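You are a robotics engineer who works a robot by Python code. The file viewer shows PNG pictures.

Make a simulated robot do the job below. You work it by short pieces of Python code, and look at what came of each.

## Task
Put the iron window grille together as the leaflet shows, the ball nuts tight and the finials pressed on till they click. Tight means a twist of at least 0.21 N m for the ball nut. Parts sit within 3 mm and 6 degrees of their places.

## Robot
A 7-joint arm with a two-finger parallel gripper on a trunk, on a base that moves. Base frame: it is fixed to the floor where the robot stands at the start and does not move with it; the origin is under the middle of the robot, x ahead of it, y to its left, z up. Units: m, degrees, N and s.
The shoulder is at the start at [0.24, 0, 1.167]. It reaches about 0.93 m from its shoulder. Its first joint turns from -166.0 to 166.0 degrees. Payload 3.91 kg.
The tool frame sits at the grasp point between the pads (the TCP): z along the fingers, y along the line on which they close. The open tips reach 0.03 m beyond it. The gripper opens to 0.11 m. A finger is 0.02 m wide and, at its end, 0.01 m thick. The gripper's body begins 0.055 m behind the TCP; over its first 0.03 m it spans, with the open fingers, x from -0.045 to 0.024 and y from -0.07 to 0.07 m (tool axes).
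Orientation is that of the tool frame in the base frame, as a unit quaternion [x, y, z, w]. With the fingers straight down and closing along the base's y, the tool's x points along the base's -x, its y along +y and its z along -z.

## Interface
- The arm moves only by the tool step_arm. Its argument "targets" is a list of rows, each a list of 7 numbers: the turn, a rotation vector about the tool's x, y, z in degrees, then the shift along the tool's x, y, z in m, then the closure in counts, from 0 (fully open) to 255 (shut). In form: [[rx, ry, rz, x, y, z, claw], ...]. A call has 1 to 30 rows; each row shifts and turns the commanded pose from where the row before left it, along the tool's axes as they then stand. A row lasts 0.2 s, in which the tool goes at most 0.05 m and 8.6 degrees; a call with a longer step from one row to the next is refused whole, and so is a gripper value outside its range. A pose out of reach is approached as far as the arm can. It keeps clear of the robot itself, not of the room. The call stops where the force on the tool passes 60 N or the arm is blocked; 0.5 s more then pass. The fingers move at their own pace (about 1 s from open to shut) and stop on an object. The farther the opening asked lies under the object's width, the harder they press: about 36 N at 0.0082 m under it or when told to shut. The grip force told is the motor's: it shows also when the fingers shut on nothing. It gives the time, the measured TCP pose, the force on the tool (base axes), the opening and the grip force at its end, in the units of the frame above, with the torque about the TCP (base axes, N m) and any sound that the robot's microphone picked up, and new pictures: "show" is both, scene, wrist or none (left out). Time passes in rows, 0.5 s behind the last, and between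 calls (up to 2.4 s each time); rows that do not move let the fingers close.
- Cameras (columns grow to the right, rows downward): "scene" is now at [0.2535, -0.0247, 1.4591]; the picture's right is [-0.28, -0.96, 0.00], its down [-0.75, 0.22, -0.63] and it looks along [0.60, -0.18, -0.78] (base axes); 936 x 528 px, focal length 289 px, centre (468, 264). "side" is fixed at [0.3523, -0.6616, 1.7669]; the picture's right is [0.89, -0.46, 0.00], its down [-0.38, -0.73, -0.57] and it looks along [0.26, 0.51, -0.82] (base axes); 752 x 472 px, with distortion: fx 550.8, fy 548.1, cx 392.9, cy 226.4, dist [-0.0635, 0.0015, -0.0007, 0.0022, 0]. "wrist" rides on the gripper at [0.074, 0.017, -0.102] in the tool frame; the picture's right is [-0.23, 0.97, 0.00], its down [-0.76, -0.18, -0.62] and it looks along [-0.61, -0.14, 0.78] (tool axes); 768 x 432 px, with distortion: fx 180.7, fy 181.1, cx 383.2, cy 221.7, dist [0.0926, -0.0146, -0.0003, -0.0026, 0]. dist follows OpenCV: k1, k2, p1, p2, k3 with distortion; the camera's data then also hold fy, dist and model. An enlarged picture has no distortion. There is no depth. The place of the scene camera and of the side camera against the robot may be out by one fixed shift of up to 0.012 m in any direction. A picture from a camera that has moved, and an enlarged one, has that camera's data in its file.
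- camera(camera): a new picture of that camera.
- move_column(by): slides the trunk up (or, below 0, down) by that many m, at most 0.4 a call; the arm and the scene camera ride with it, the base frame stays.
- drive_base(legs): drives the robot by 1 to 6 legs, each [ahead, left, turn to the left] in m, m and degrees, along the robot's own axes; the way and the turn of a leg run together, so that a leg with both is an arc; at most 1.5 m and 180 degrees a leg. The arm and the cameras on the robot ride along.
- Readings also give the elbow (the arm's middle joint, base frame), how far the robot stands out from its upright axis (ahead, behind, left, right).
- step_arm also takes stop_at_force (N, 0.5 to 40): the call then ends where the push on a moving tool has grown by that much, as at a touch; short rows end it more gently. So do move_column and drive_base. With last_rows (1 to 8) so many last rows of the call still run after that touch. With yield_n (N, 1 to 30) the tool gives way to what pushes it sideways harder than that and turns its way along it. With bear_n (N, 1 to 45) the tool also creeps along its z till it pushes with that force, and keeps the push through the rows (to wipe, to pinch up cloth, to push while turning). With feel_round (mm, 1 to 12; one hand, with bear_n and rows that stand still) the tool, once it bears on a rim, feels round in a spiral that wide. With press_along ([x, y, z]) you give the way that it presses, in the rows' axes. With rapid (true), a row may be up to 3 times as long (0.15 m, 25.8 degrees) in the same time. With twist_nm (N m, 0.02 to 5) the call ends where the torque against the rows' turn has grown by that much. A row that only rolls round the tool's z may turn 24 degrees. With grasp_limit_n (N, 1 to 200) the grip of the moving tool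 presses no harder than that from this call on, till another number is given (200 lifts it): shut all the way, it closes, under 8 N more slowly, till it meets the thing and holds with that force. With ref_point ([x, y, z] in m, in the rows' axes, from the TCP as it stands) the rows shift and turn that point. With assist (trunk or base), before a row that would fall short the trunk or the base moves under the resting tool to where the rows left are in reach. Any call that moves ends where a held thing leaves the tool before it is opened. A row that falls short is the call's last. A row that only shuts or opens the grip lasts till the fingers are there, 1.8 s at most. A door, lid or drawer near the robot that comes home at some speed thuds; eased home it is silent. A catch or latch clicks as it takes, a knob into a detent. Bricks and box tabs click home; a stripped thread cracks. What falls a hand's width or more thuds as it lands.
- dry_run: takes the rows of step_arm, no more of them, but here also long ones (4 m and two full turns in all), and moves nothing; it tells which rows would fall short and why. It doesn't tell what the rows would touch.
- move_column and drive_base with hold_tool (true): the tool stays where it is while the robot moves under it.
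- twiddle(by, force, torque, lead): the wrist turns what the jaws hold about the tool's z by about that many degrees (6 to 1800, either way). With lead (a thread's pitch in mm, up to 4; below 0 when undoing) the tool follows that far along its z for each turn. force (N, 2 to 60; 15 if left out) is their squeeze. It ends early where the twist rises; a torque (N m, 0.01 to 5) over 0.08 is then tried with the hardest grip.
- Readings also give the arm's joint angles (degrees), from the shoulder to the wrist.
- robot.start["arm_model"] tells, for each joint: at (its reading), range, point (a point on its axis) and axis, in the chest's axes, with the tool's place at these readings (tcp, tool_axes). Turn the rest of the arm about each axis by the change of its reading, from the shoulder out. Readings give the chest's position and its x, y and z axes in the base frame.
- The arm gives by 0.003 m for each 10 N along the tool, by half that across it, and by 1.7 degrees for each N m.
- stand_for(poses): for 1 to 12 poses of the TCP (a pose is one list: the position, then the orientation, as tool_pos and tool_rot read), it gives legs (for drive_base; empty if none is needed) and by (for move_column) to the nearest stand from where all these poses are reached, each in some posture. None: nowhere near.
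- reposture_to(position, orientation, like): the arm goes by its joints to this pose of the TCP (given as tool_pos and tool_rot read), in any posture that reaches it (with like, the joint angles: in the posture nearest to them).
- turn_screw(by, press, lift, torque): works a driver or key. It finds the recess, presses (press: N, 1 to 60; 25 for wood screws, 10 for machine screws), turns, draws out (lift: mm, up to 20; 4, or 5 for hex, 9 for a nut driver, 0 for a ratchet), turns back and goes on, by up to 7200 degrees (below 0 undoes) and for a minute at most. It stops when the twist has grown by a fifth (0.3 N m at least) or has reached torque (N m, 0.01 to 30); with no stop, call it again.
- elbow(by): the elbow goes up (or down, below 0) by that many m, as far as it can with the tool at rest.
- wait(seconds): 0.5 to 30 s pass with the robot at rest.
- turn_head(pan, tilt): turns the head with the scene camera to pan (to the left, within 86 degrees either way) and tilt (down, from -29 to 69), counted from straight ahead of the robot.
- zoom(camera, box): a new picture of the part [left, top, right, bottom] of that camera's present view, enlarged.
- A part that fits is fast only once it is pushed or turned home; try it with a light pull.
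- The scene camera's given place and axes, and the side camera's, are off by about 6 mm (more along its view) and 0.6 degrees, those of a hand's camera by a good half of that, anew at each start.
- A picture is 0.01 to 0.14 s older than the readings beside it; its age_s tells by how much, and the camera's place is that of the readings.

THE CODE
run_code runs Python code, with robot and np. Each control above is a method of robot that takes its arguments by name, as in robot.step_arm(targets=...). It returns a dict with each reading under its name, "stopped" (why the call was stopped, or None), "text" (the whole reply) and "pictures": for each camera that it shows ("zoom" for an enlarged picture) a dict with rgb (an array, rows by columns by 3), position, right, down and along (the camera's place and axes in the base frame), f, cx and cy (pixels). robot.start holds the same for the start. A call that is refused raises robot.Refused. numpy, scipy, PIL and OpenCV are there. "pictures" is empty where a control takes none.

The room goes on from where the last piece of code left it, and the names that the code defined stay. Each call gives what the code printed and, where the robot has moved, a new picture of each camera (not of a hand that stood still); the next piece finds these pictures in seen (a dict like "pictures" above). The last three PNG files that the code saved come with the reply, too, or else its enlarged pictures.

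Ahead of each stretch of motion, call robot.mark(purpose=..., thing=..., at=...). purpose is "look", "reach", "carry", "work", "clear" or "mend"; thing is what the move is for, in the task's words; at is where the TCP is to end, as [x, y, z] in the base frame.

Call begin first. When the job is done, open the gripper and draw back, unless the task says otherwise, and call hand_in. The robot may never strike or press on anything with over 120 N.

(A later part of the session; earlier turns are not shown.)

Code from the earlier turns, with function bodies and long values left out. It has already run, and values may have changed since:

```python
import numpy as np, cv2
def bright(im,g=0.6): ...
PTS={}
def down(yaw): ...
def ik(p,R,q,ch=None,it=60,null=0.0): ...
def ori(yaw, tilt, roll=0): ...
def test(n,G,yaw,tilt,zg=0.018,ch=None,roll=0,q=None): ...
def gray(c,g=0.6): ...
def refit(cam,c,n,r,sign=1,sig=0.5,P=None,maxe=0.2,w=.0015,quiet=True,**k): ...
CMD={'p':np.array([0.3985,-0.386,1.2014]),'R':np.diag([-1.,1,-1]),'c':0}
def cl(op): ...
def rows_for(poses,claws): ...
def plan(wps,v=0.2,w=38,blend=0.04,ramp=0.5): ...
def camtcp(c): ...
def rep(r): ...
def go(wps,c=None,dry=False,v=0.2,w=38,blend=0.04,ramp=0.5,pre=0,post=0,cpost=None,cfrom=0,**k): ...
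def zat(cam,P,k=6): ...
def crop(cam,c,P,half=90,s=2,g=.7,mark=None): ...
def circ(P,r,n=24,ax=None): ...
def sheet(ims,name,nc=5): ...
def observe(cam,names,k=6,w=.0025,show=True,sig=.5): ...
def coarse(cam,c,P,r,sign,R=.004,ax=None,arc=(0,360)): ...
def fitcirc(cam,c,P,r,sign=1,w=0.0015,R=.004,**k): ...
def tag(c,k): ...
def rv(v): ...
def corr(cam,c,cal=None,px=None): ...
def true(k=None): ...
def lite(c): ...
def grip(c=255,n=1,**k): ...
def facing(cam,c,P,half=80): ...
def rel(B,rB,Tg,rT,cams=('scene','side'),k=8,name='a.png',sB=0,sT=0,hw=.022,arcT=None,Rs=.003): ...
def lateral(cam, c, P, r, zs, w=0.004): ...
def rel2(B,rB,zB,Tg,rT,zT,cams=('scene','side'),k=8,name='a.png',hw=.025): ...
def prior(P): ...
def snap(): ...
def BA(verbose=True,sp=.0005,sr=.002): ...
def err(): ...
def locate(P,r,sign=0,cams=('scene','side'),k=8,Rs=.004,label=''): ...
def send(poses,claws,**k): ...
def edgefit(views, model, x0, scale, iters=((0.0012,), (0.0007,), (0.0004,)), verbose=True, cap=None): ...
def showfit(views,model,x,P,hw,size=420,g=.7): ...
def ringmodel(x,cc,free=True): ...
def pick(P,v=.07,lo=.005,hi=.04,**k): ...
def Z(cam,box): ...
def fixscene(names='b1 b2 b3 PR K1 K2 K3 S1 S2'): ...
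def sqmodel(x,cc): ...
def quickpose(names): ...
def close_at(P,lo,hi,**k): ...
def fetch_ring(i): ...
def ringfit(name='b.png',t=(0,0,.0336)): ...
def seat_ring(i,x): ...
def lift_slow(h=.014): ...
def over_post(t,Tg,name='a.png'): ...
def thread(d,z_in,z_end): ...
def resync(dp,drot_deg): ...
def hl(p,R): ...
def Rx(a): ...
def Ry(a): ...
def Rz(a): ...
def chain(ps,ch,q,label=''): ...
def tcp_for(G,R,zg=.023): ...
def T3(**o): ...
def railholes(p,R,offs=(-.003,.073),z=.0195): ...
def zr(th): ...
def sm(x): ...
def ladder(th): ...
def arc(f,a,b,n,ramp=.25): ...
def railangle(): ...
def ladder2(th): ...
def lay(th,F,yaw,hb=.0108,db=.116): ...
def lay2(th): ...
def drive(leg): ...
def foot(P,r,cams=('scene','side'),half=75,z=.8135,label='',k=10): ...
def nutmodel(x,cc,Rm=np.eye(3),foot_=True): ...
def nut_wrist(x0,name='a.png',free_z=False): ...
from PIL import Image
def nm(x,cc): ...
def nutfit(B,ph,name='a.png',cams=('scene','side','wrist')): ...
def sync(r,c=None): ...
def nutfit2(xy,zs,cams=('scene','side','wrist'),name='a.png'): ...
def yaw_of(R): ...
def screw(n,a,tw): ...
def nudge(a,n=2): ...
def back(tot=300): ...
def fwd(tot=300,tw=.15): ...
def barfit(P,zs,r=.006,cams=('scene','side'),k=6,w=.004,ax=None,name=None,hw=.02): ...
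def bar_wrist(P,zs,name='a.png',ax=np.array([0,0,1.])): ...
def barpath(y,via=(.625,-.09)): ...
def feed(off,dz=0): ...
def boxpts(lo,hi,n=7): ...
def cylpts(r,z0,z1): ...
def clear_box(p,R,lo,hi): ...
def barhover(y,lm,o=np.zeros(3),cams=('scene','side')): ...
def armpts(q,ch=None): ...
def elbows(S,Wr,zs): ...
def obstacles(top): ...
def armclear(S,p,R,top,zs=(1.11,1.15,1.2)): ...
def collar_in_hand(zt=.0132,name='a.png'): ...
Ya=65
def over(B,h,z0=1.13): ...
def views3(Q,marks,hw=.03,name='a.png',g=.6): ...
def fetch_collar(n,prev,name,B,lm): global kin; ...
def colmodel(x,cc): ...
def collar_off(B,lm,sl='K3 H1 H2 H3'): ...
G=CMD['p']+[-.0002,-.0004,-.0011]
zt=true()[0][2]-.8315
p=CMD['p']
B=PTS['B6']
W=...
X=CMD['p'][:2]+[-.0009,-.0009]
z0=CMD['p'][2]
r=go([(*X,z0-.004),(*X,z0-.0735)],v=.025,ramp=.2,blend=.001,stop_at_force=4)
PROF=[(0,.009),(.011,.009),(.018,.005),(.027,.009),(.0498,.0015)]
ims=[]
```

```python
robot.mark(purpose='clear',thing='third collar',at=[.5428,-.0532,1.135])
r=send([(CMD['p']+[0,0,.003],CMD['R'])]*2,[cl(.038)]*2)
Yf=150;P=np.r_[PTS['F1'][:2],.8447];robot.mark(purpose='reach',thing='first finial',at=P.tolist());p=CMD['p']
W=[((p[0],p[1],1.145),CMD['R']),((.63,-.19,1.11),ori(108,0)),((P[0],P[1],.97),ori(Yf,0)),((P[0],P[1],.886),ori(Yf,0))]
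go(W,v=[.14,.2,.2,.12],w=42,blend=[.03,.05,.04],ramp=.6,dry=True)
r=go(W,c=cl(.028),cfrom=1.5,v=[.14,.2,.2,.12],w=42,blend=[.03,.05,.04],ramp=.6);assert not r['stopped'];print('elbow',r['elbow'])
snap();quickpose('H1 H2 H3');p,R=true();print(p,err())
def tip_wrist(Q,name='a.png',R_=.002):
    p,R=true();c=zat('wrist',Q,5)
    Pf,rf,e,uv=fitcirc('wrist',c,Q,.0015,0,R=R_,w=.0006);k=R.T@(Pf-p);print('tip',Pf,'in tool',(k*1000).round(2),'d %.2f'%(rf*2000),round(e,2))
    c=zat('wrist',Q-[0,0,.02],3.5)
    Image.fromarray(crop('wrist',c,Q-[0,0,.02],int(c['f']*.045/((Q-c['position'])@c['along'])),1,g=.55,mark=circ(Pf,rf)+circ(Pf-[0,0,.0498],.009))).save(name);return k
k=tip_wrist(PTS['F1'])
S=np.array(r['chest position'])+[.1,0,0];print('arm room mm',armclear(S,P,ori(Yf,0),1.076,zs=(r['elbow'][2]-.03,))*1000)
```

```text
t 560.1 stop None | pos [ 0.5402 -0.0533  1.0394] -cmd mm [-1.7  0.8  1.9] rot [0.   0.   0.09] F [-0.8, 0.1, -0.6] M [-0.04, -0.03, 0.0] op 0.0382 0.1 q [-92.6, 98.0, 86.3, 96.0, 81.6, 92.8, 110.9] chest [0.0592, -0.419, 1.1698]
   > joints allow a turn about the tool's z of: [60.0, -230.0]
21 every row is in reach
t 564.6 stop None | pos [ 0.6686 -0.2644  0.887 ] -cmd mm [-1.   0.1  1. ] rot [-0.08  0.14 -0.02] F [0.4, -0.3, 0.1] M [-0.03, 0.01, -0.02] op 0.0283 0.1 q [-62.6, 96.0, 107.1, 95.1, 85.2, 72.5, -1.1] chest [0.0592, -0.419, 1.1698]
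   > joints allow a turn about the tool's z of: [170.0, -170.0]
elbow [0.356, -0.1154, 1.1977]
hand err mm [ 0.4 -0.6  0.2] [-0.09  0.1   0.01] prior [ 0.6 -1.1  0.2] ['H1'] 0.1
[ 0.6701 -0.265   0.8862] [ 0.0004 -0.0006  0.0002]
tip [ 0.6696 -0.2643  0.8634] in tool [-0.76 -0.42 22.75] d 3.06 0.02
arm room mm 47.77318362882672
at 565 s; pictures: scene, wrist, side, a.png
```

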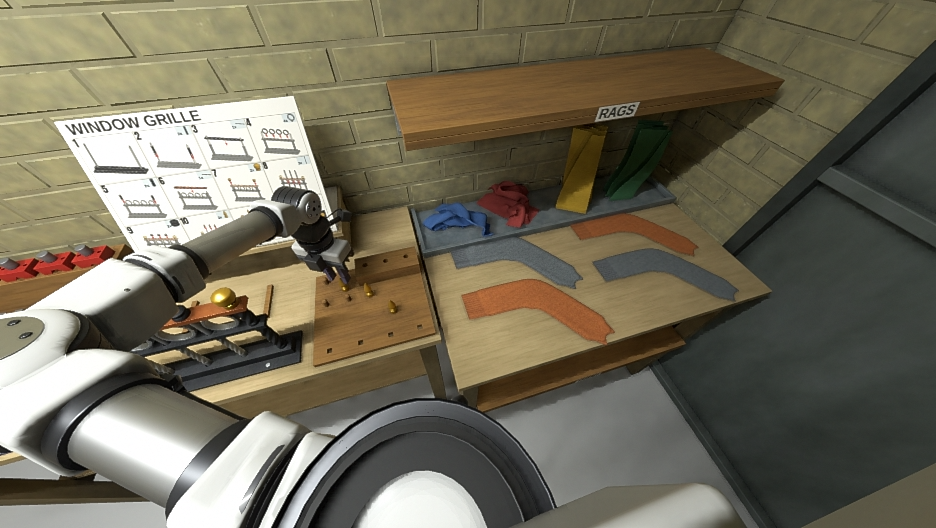

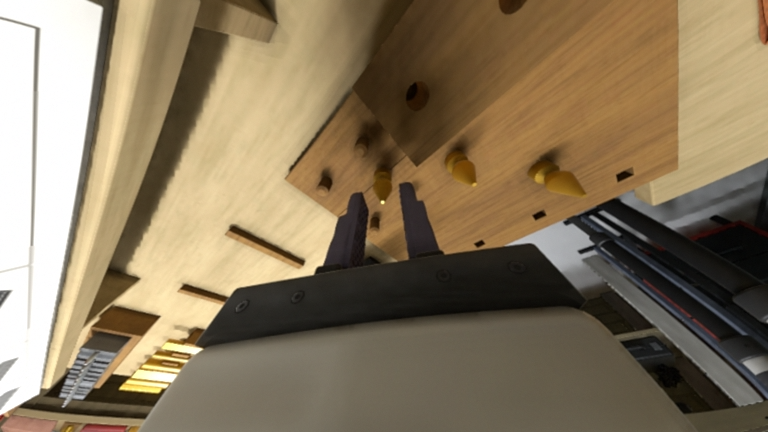

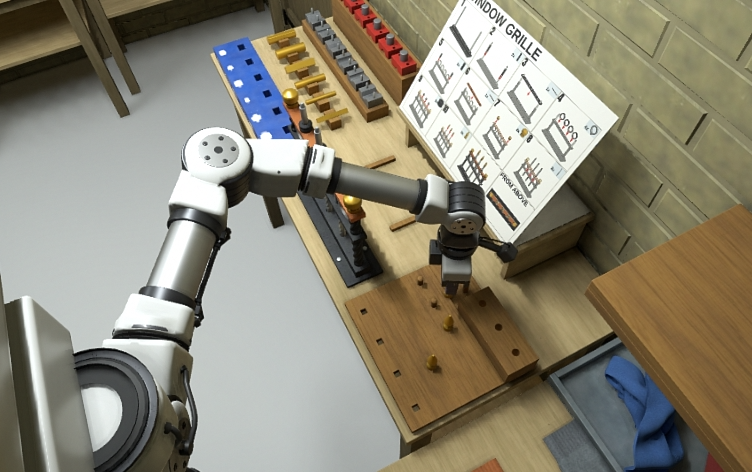

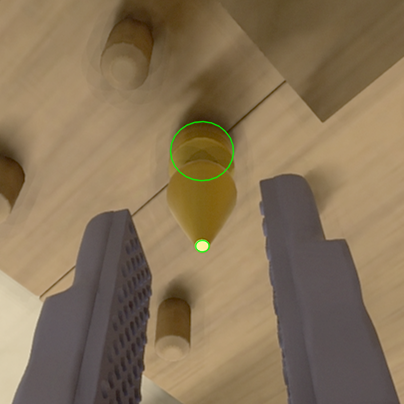

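```python
G=P-err()*[.9,.9,1]-[0,0,.0006]
r=go([(G[0],G[1],CMD['p'][2]-.008),G],v=.025,ramp=.2,blend=.004,stop_at_force=5);assert not r['stopped']
snap();quickpose('H1 H2 H3');p,R=true();print(p,err())
k=tip_wrist(PTS['F1'])
```

```text
t 567.0 stop None | pos [ 0.6669 -0.2637  0.8449] -cmd mm [-2.3  0.2  1. ] rot [-0.08  0.14 -0.02] F [0.5, 0.2, -0.6] M [0.01, -0.04, -0.02] op 0.0283 0.1 q [-61.7, 92.8, 110.3, 93.5, 88.2, 69.6, -1.2] chest [0.0592, -0.419, 1.1698]
   > joints allow a turn about the tool's z of: [170.0, -170.0]
hand err mm [-0.4 -0.8  0.9] [-0.03  0.14  0.03] prior [-0.3 -1.4  0.9] ['H1'] 0.1
[ 0.6689 -0.2647  0.8448] [-0.0004 -0.0008  0.0009]
tip [ 0.6698 -0.2649  0.8634] in tool [  0.88  -0.29 -18.67] d 3.00 0.02
at 567 s; pictures: scene, wrist, side, a.png
```

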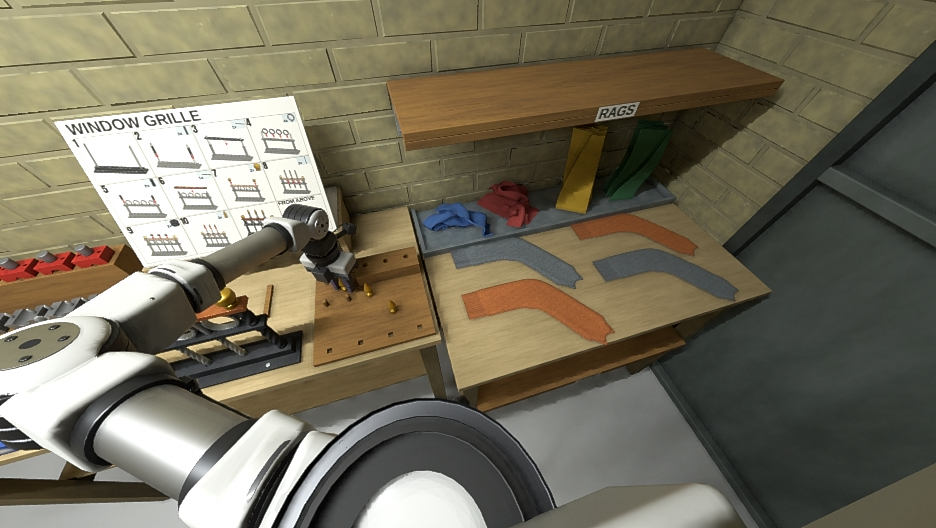

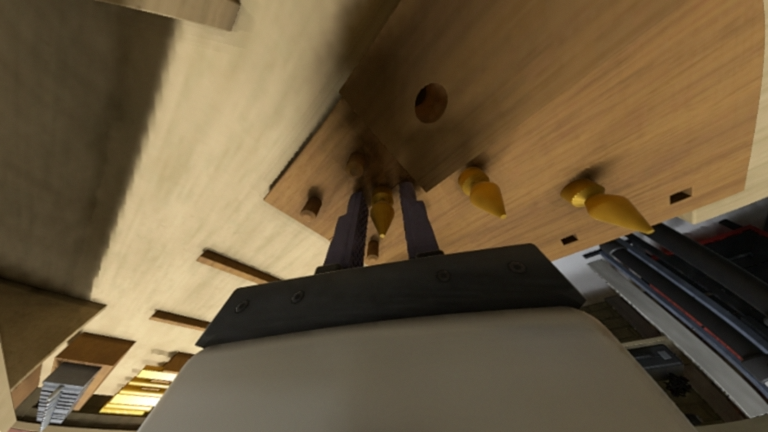

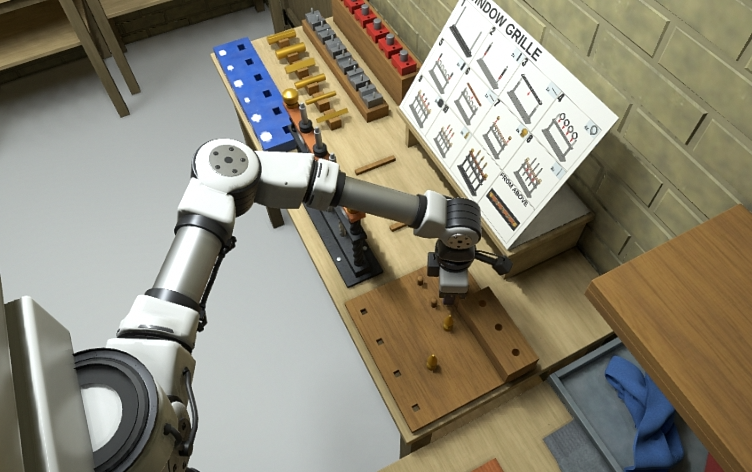

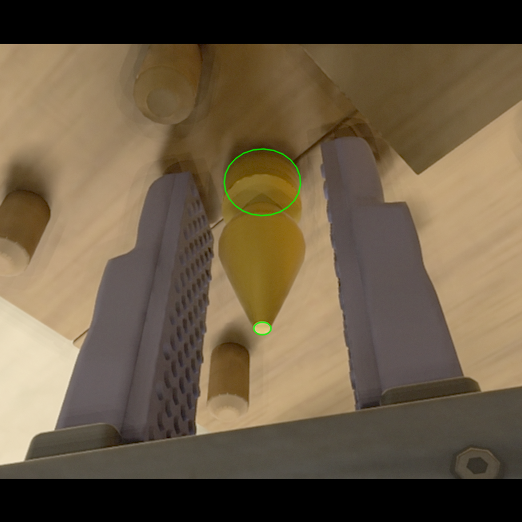

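```python
zb=true()[0][2]-.8137
r=grip(255,n=2);assert .013<r['opening']<.021
robot.mark(purpose='carry',thing='first finial',at=[.5436,.0873,1.095])
r=go([CMD['p']+[0,0,.035]],v=.025,ramp=.3,stop_at_force=10)
def fin_in_hand(zb,name='a.png'):
    # tip disc and near arc of the foot, both at their known depths along the tool
    p,R=true();Q=p+R@[0,0,zb-.0498];c=zat('wrist',Q,5)
    Pt,rf,e,uv=fitcirc('wrist',c,Q,.0015,0,R=.002,w=.0006)
    Qb=p+R@[0,0,zb];c=zat('wrist',Qb,5)
    def m(x,cc):
        d=cc['position']-Qb;a0=np.round(np.arctan2(d[1],d[0]),2);P=[];Tn=[]
        for z,rr in((0,.009),(.011,.009)):
            for a in a0+np.linspace(-.9,.9,16): P.append([x[0]+rr*np.cos(a),x[1]+rr*np.sin(a),Qb[2]+z]);Tn.append([-np.sin(a),np.cos(a),0])
        return np.array(P),np.array(Tn)
    x=edgefit([('wrist',c)],m,Pt[:2],[.001,.001],iters=((.0012,),(.0006,),(.0004,)))
    kt,kb=R.T@(Pt-p),R.T@(np.r_[x,Qb[2]]-p);print('tip in tool',(kt*1000).round(2),'d %.2f'%(rf*2000),'foot in tool',(kb*1000).round(2))
    c=zat('wrist',p+R@[0,0,.008],4)
    Image.fromarray(crop('wrist',c,p+R@[0,0,.008],int(c['f']*.035/((Qb-c['position'])@c['along'])),2,g=.55,mark=circ(Pt,rf)+circ(np.r_[x,Qb[2]],.009)+circ(np.r_[x,Qb[2]+.011],.009))).save(name);return kt,kb
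snap();kt,kb=fin_in_hand(zb)
```

```text
t 568.2 stop None | pos [ 0.667  -0.2638  0.8448] -cmd mm [-2.2  0.1  0.9] rot [-0.08  0.14 -0.02] F [0.5, -0.2, -0.3] M [-0.04, -0.02, -0.01] op 0.0171 36.1 q [-61.6, 92.8, 110.3, 93.5, 88.2, 69.6, -1.2] chest [0.0592, -0.419, 1.1698]
   > mean force: [0.01, 0.04, -0.12]
   > joints allow a turn about the tool's z of: [170.0, -170.0]
t 570.4 stop None | pos [ 0.6684 -0.2631  0.8791] -cmd mm [-0.8  0.8  0.2] rot [-0.08  0.14 -0.02] F [-0.3, -0.8, -0.2] M [-0.01, -0.02, -0.03] op 0.0171 35.9 q [-62.6, 95.6, 107.7, 95.0, 85.6, 71.9, -1.0] chest [0.0593, -0.419, 1.1698]
   > joints allow a turn about the tool's z of: [170.0, -170.0]
fit [ 0.6698 -0.2648] med 0.06 mm 33
tip in tool [  0.67   0.17 -18.74] d 2.97 foot in tool [ 0.11 -0.02 31.06]
at 570 s; pictures: scene, wrist, side, a.png
```

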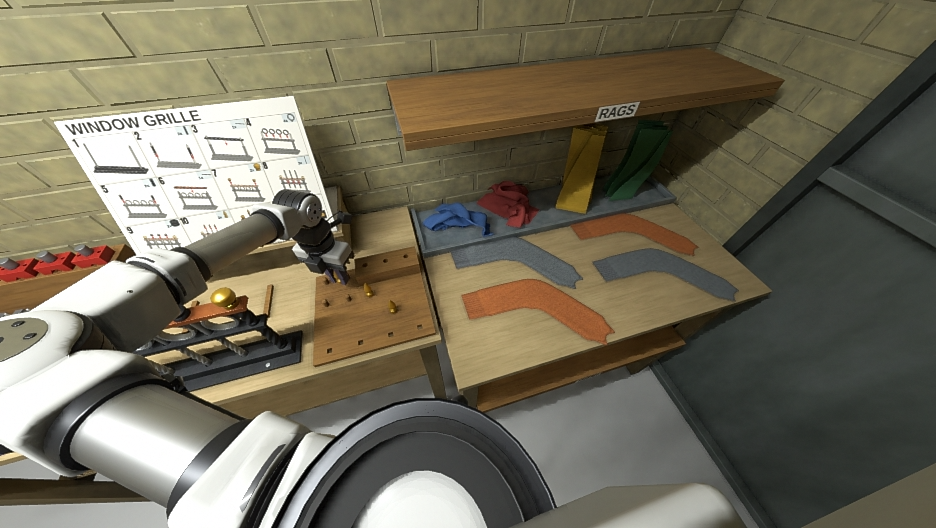

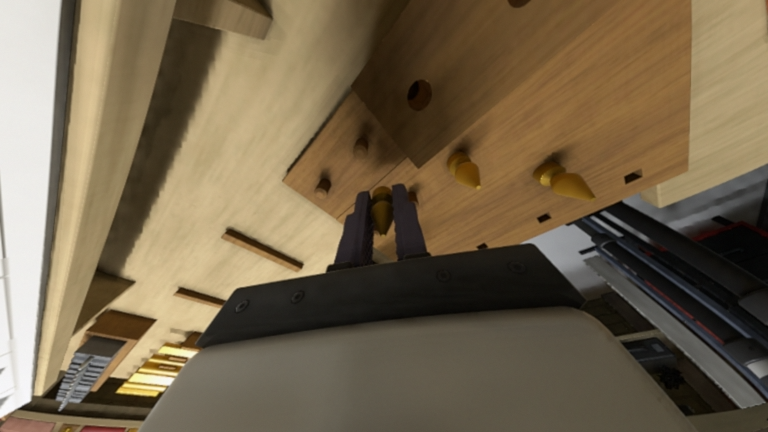

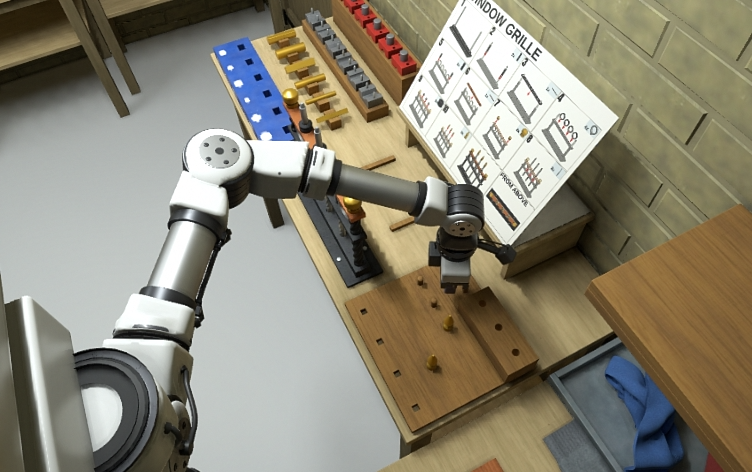

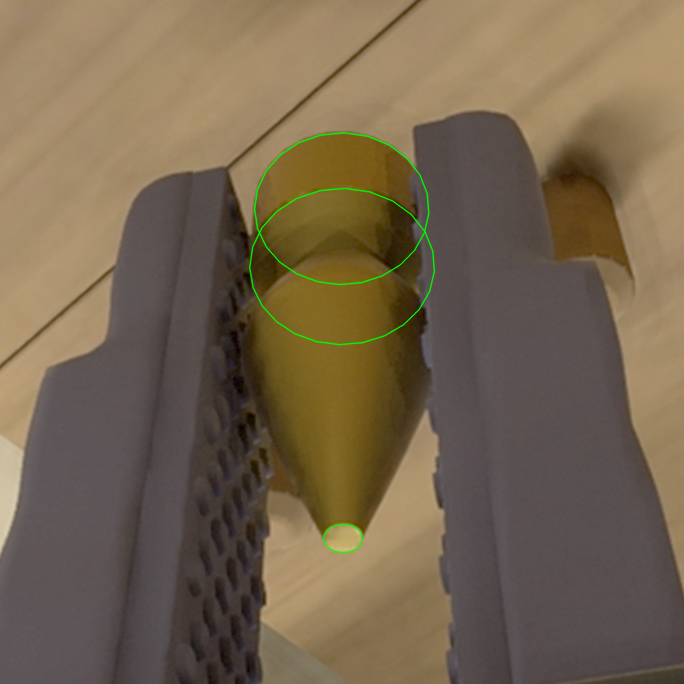

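```python
def bartip(n,cams=('side','scene')):
    out=[]
    for cam in cams:
        Q=PTS[n];c=zat(cam,Q,8)
        if c is None: continue
        Pf,rf,e,uv=fitcirc(cam,c,Q,.0025,0,R=.0025);ok=e<.08 and abs(rf-.00247)<.00015;print(n,cam,Pf,round(rf*2000,1),round(e,2),ok)
        if ok: out.append(Pf)
    if out: PTS[n]=np.mean(out,0)
    return PTS[n]
fixscene('H1 H2 H3')
for n in['B2','B4','B6']: bartip(n)
p=CMD['p'];B=PTS['B2']
W=[((p[0]-.008,p[1]+.008,1.0),ori(140,0)),((.585,-.09,1.13),ori(100,0)),((B[0],B[1],1.13),ori(Ya,0)),((B[0],B[1],1.109),ori(Ya,0))]
r=go(W,v=[.14,.16,.16,.05],w=42,blend=[.05,.05,.015],ramp=.7);assert not r['stopped']
def fin_off(n,lm,zb,name='a.png'):
    snap();fixscene('H1 H2 H3');quickpose(lm);p,R=true();B=PTS[n]
    kt,kb=fin_in_hand(zb,'b.png');Ft,Fb=p+R@kt,p+R@kb
    print('foot by hand',Fb,'off mm',((Fb-B)*1000).round(2))
    ob=[]
    for cam in ['side','scene']:
        c=zat(cam,Fb,8)
        if c is None: continue
        def m(x,cc):
            d=cc['position']-Fb;a0=np.round(np.arctan2(d[1],d[0]),2);P=[];Tn=[]
            for z,rr in((0,.009),(.011,.009)):
                for a in a0+np.linspace(-.8,.8,16): P.append([x[0]+rr*np.cos(a),x[1]+rr*np.sin(a),Fb[2]+z]);Tn.append([-np.sin(a),np.cos(a),0])
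            return np.array(P),np.array(Tn)
        x=edgefit([(cam,c)],m,Fb[:2],[.001,.001],iters=((.001,),(.0005,),(.0004,)));print(cam,'foot off',((x-B[:2])*1000).round(2))
        o,nn,rr=lateral(cam,c,B,.006,np.linspace(1.045,1.058,8),.0025);print(cam,'bar lateral %.2f d %.1f'%(o*1000,rr*2000),nn[:2].round(2),'foot-bar lateral %.2f'%(((x-B[:2])@nn[:2]-o)*1000))
    c=zat('wrist',B-[0,0,.02],5);o,nn,rr=lateral('wrist',c,B,.006,np.linspace(1.035,1.05,8),.0025);print('wrist bar lateral %.2f d %.1f'%(o*1000,rr*2000),nn[:2].round(2),'foot-bar lateral %.2f'%(((Fb-B)[:2]@nn[:2]-o)*1000))
    views3(Fb,circ(Fb,.009)+circ(Fb+[0,0,.011],.009)+circ(B-[0,0,.0105],.006),name=name,hw=.025);return Fb-B
d=fin_off('B2','B4 B6',zb)
```

```text
scene shift [0.01 0.02 0.06] ['H1', 'H2', 'H3'] 0.1
B2 side [0.5436 0.0868 1.0744] 4.8 0.06 True
B2 scene [0.5469 0.0852 1.0744] 10.7 0.16 False
B4 side [0.5438 0.0165 1.0744] 4.8 0.03 True
B4 scene [0.5406 0.0141 1.0744] 5.0 0.15 False
B6 side [ 0.5448 -0.0567  1.0744] 5.7 0.09 False
B6 scene [ 0.5437 -0.0524  1.0744] 4.9 0.14 False
t 575.3 stop None | pos [0.5432 0.089  1.1113] -cmd mm [-0.4  2.2  2.3] rot [-0.16  0.04  0.09] F [0.5, 0.8, -0.8] M [-0.03, 0.01, 0.0] op 0.0171 36.0 q [-85.1, 102.9, 86.4, 62.4, 79.9, 99.1, 136.3] chest [0.0593, -0.4189, 1.1698]
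   > joints allow a turn about the tool's z of: [30.0, -280.0]
scene shift [0.   0.03 0.05] ['H1', 'H2', 'H3'] 0.1
hand err mm [ 0.8 -0.1  1.1] [-0.15 -0.03  0.04] prior [1.5 0.3 1.3] ['B4'] 0.2
fit [0.5442 0.0865] med 0.07 mm 33
tip in tool [  0.67   0.17 -18.74] d 2.97 foot in tool [ 0.22  0.02 31.06]
foot by hand [0.5442 0.0865 1.0791] off mm [ 0.68 -0.35  4.67]
fit [0.544  0.0859] med 0.07 mm 33
side foot off [ 0.47 -0.97]
side bar lateral 0.00 d 11.9 [-0.97  0.26] foot-bar lateral -0.70
fit [0.5437 0.0852] med 0.09 mm 34
scene foot off [ 0.12 -1.64]
scene bar lateral 0.00 d 12.0 [-0.83  0.56] foot-bar lateral -1.03
wrist bar lateral 0.10 d 12.1 [-0.79  0.61] foot-bar lateral -0.85
at 575 s; pictures: scene, wrist, side, b.png, a.png
```

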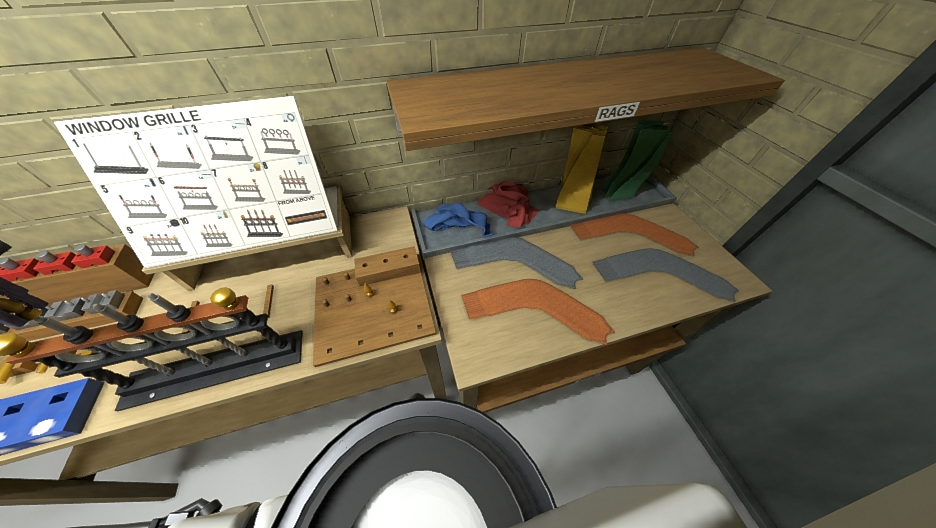

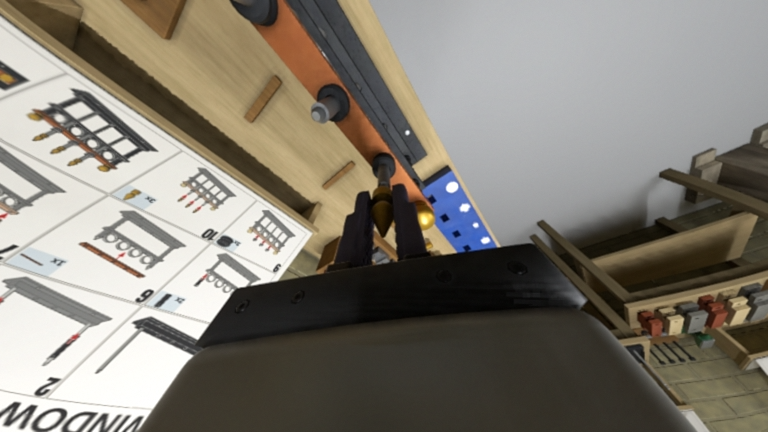

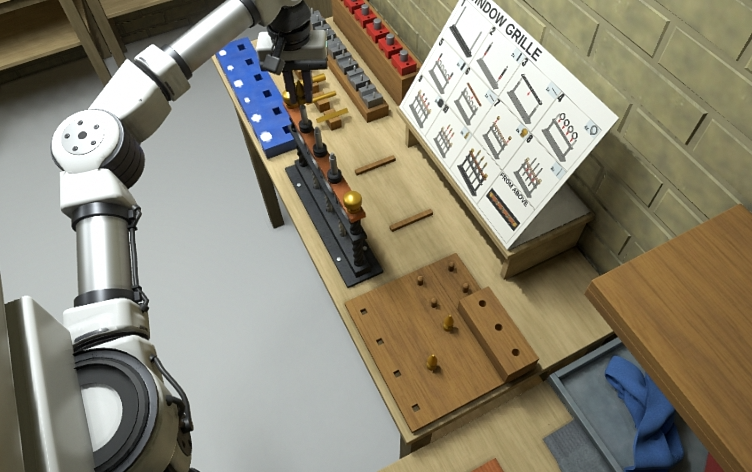

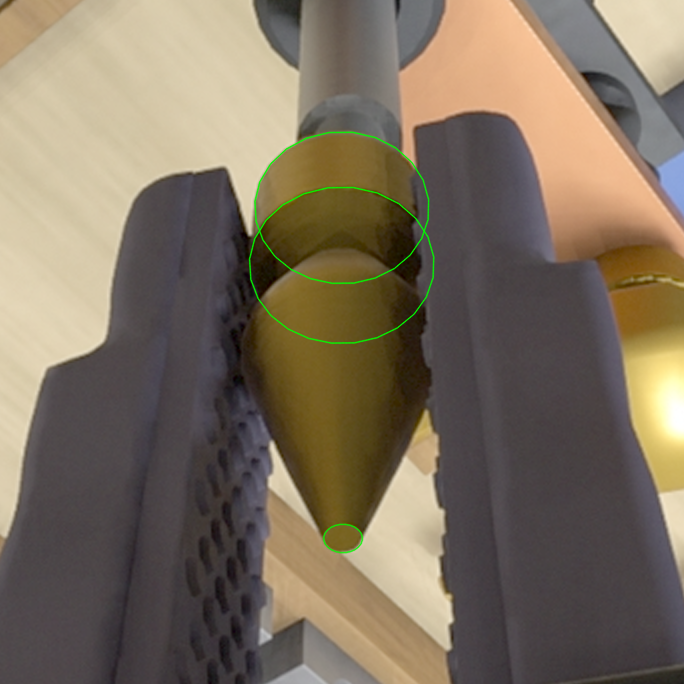

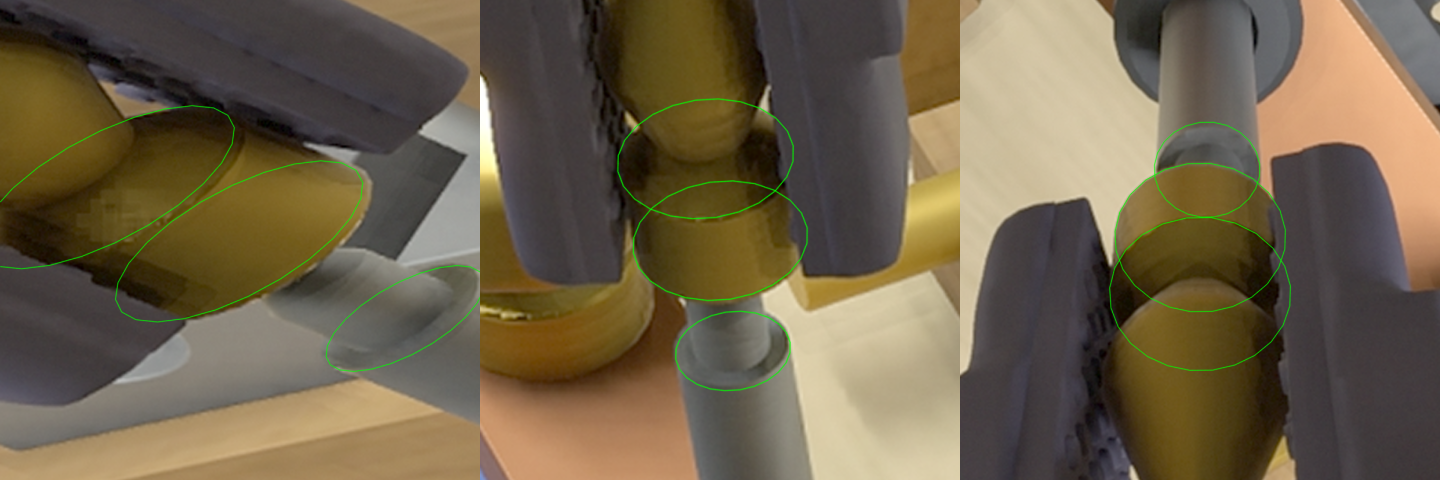

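```python
robot.mark(purpose='work',thing='first finial',at=[.5436,.0868,1.095])
X=CMD['p'][:2]+[-.00055,.00075];z0=CMD['p'][2]
r=go([(*X,z0-.003),(*X,z0-.025)],v=.01,ramp=.2,blend=.001,stop_at_force=22)
d=fin_off('B2','B4 B6',zb)
```

```text
t 578.2 stop None | pos [0.5406 0.0873 1.096 ] -cmd mm [-2.4 -0.3 12. ] rot [ 0.03 -0.25 -0.  ] F [-0.4, 0.3, 17.7] M [0.01, 0.03, -0.05] op 0.0172 36.3 q [-85.7, 101.7, 86.9, 63.7, 80.6, 97.8, 135.9] chest [0.059, -0.421, 1.1703]
   > joints allow a turn about the tool's z of: [30.0, -310.0]
   > heard: snap
scene shift [-0.02 -0.04  0.04] ['H1', 'H2', 'H3'] 0.1
hand err mm [-0.2 -0.8 11.6] [ 0.03 -0.28 -0.01] prior [-0.  -1.  11.7] ['B4'] 0.1
fit [0.5429 0.0867] med 0.12 mm 34
tip in tool [  0.66   0.1  -18.74] d 2.99 foot in tool [ 0.21  0.02 31.06]
foot by hand [0.5429 0.0867 1.0645] off mm [-0.7  -0.17 -9.86]
fit [0.5429 0.0873] med 0.12 mm 32
side foot off [-0.71  0.43]
side bar lateral 0.75 d 11.9 [-0.97  0.26] foot-bar lateral 0.05
fit [0.543  0.0869] med 0.10 mm 34
scene foot off [-0.55  0.05]
scene bar lateral 0.50 d 12.0 [-0.82  0.57] foot-bar lateral -0.02
wrist bar lateral 0.35 d 12.1 [-0.78  0.63] foot-bar lateral 0.08
at 578 s; pictures: scene, wrist, side, b.png, a.png
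```

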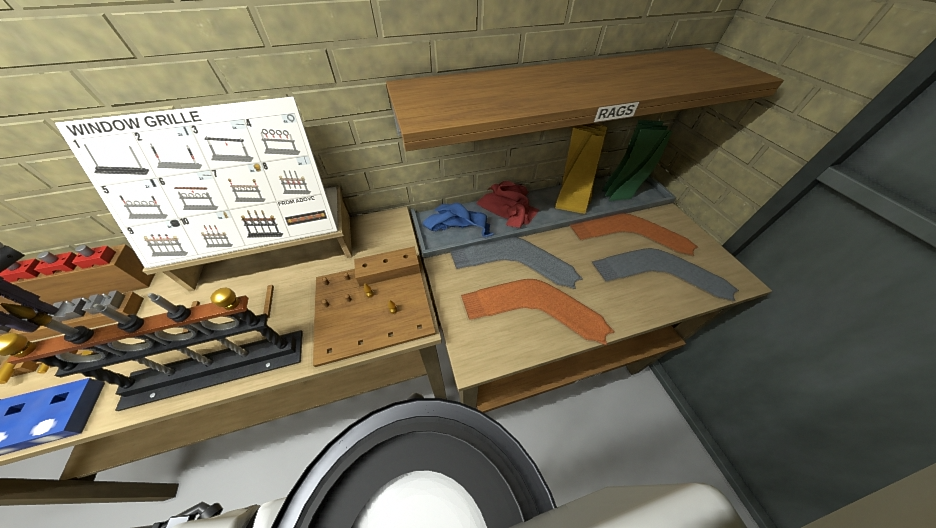

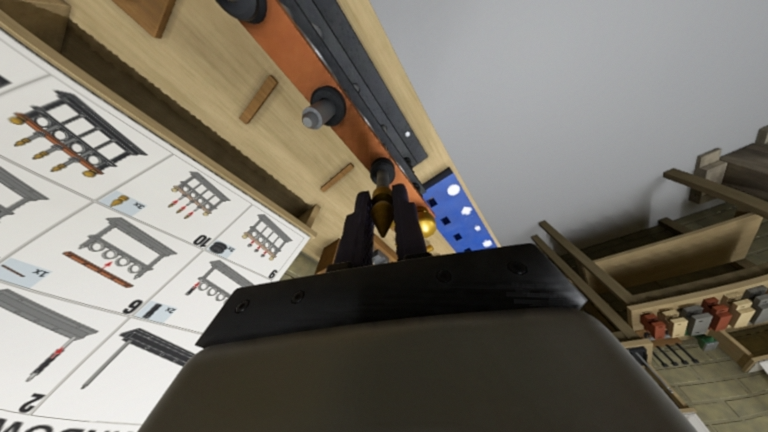

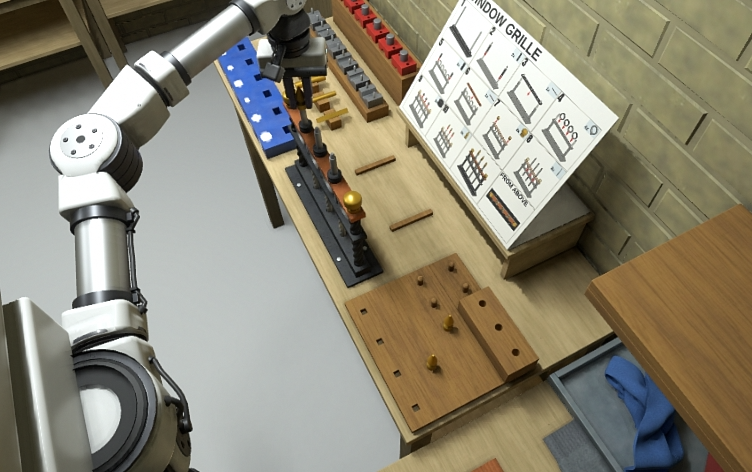

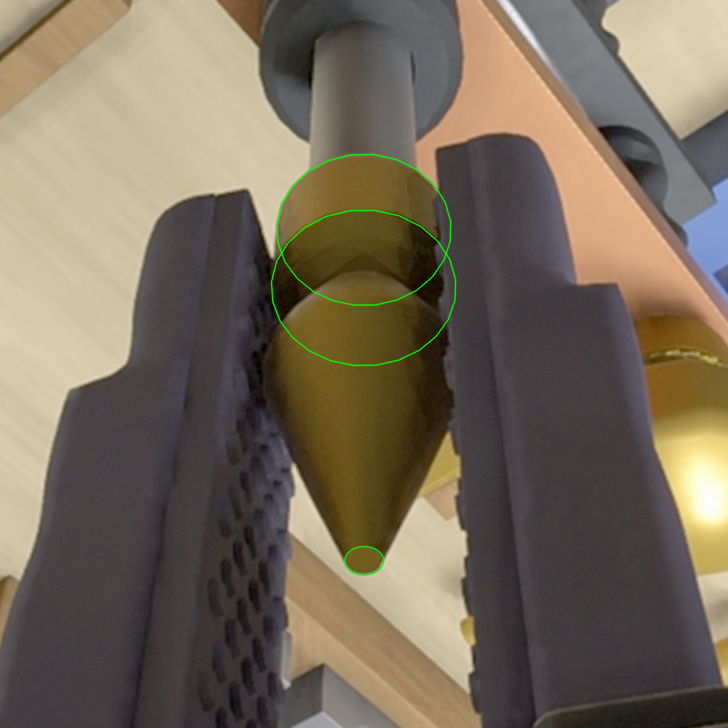

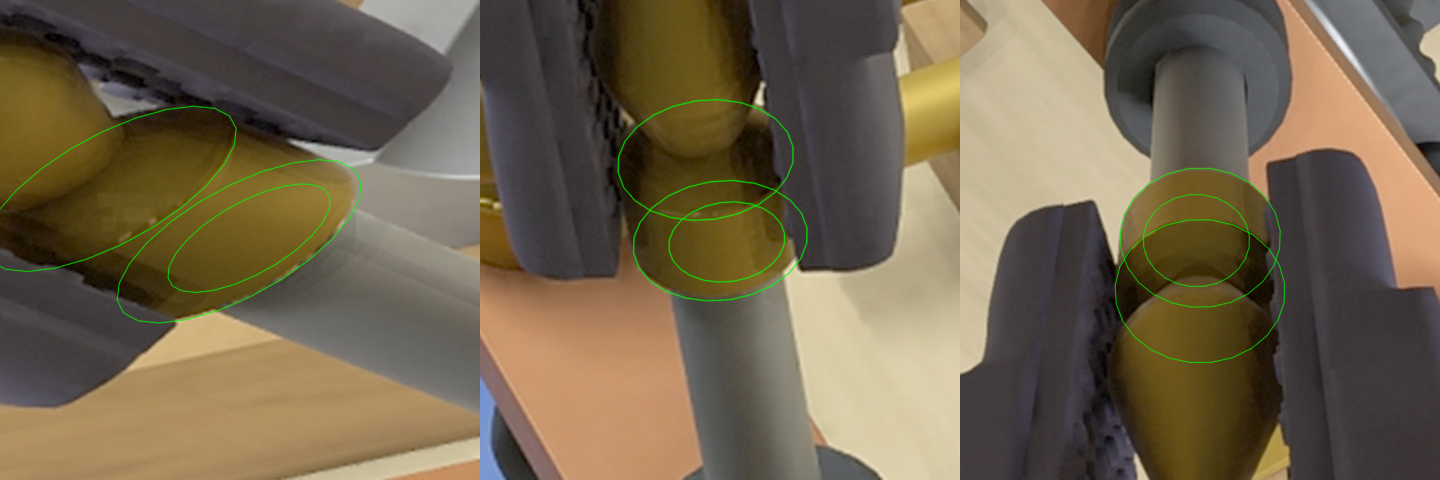

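```python
def pull_test(n):
    zt_=true()[0][2];p=CMD['p']
    r=go([(p[0],p[1],zt_+.0022)],v=.02,ramp=.2,post=3)
    snap();quickpose('B4 B6 H1' if n=='B2' else 'B6 H1' if n=='B4' else 'H1 H2');print('rise mm %.1f'%((true()[0][2]-zt_)*1000),'mean force',r.get('mean force'))
    p,R=true();Fb=p+R@kb;views3(Fb,None,hw=.025);return zt_
zs=pull_test('B2')
```

```text
t 579.9 stop None | pos [0.5417 0.0896 1.0988] -cmd mm [-1.3  2.   1. ] rot [-0.19 -0.12  0.09] F [-0.4, 0.3, -2.7] M [-0.01, -0.01, 0.05] op 0.0169 36.2 q [-85.4, 102.0, 86.9, 62.9, 80.4, 98.3, 136.2] chest [0.0585, -0.4194, 1.1698]
   > mean force: [0.09, -0.16, -2.48]
   > joints allow a turn about the tool's z of: [30.0, -300.0]
hand err mm [0.6 1.  0.4] [-0.18 -0.06  0.05] prior [1.5 0.9 0.6] ['B4'] 0.1
rise mm 2.6 mean force [0.09, -0.16, -2.48]
at 580 s; pictures: scene, wrist, side, a.png
```

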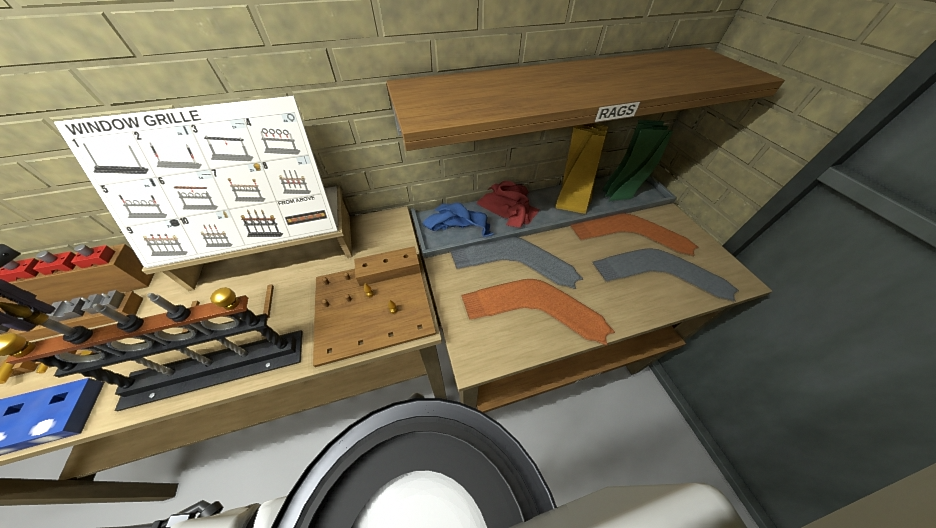

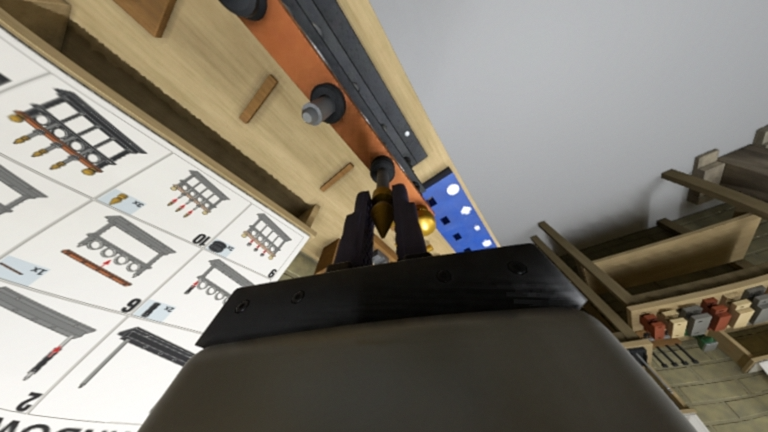

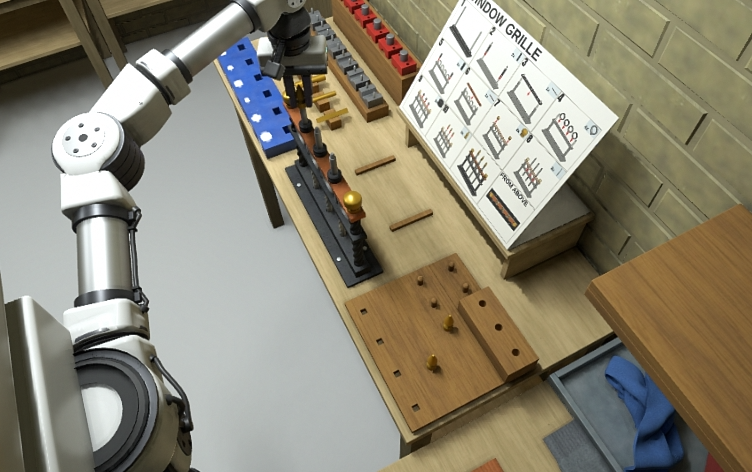

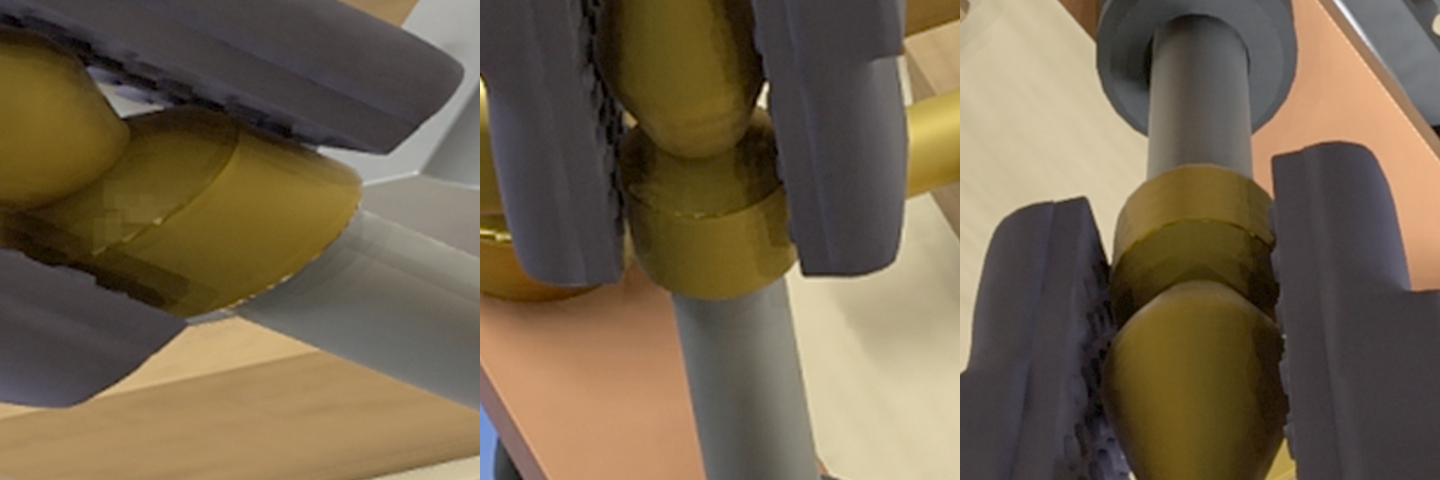

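```python
def set_and_release(name,zs):
    p=CMD['p'];G=np.array([p[0],p[1],p[2]-(true()[0][2]-zs)-.0005])
    r=go([G],v=.02,ramp=.2)
    robot.mark(purpose='clear',thing=name,at=[float(p[0]),float(p[1]),1.165])
    return grip(cl(.028))
def reach_finial(n,name):
    global P
    P=np.r_[PTS[n][:2],.8447];robot.mark(purpose='reach',thing=name,at=P.tolist());p=CMD['p']
    W=[((p[0],p[1],1.175),CMD['R']),(((p[0]+P[0])/2,-.17,1.14),ori(Ya,0)),((P[0],P[1],.98),ori(Ya,0)),((P[0],P[1],.886),ori(Ya,0))]
    r=go(W,v=[.12,.24,.22,.12],blend=[.02,.05,.045],ramp=.6);assert not r['stopped'];print('elbow',r['elbow'])
    snap();quickpose('H1 H2 H3');p,R=true();print(p,err());k=tip_wrist(PTS[n]);assert np.abs(k[:2]).max()<.004
    G=P-err()*[.9,.9,1]-[0,0,.0006]
    r=go([(G[0],G[1],CMD['p'][2]-.008),G],v=.025,ramp=.2,blend=.004,stop_at_force=5);assert not r['stopped']
    snap();quickpose('H1 H2 H3');p,R=true();print(p,err());return tip_wrist(PTS[n])
set_and_release('first finial',zs)
k=reach_finial('F2','second finial')
c=Z('side',[270,60,370,200]);Image.fromarray(bright(c['rgb'],.7)).save('b.png')
```

```text
t 580.8 stop None | pos [0.5414 0.0888 1.0959] -cmd mm [-1.6  1.2  1.2] rot [-0.19 -0.12  0.09] F [-0.7, -0.3, -0.3] M [0.01, 0.04, 0.04] op 0.0169 36.1 q [-85.5, 101.9, 87.0, 63.3, 80.5, 98.1, 136.0] chest [0.0584, -0.4194, 1.1698]
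   > joints allow a turn about the tool's z of: [30.0, -300.0]
t 581.6 stop None | pos [0.5415 0.0888 1.096 ] -cmd mm [-1.5  1.2  1.3] rot [-0.19 -0.12  0.09] F [0.5, 0.4, 0.6] M [0.03, -0.01, -0.01] op 0.0282 0.1 q [-85.5, 101.9, 87.0, 63.2, 80.5, 98.1, 136.0] chest [0.0583, -0.4195, 1.1698]
   > mean force: [-0.14, 0.23, -0.4]
   > joints allow a turn about the tool's z of: [30.0, -300.0]
t 586.2 stop None | pos [ 0.6323 -0.3227  0.8868] -cmd mm [-1.4  1.5  0.8] rot [-0.19 -0.12  0.09] F [-0.5, -0.7, -1.1] M [-0.02, 0.01, -0.01] op 0.0282 0.1 q [-63.6, 93.2, 104.0, 106.2, 90.6, 75.6, 72.5] chest [0.0583, -0.4195, 1.1698]
   > joints allow a turn about the tool's z of: [100.0, -240.0]
elbow [0.3501, -0.1163, 1.1816]
hand err mm [-0.2  0.5  0.6] [-0.2 -0.1  0.1] prior [0.1 0.3 0.6] ['H1', 'H2', 'H3'] 0.3
[ 0.6335 -0.3237  0.8866] [-0.0002  0.0005  0.0006]
tip [ 0.6337 -0.3244  0.8635] in tool [ 0.5  -0.36 23.15] d 2.94 0.02
t 588.5 stop None | pos [ 0.6321 -0.3227  0.846 ] -cmd mm [-1.8  2.   2.5] rot [-0.16  0.04  0.09] F [-0.5, -0.4, 0.4] M [-0.03, -0.03, 0.0] op 0.0282 0.0 q [-62.5, 90.2, 107.8, 104.4, 94.2, 72.7, 72.3] chest [0.0583, -0.4195, 1.1698]
   > joints allow a turn about the tool's z of: [100.0, -260.0]
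hand err mm [-0.4  0.5  2.2] [-0.12  0.11  0.08] prior [-0.1  0.6  2. ] ['H1', 'H2', 'H3'] 11.8
[ 0.6336 -0.3242  0.8457] [-0.0004  0.0005  0.0022]
tip [ 0.6337 -0.3241  0.8635] in tool [ -0.14  -0.04 -17.8 ] d 2.99 0.02
at 589 s; pictures: scene, wrist, side, a.png, b.png
```

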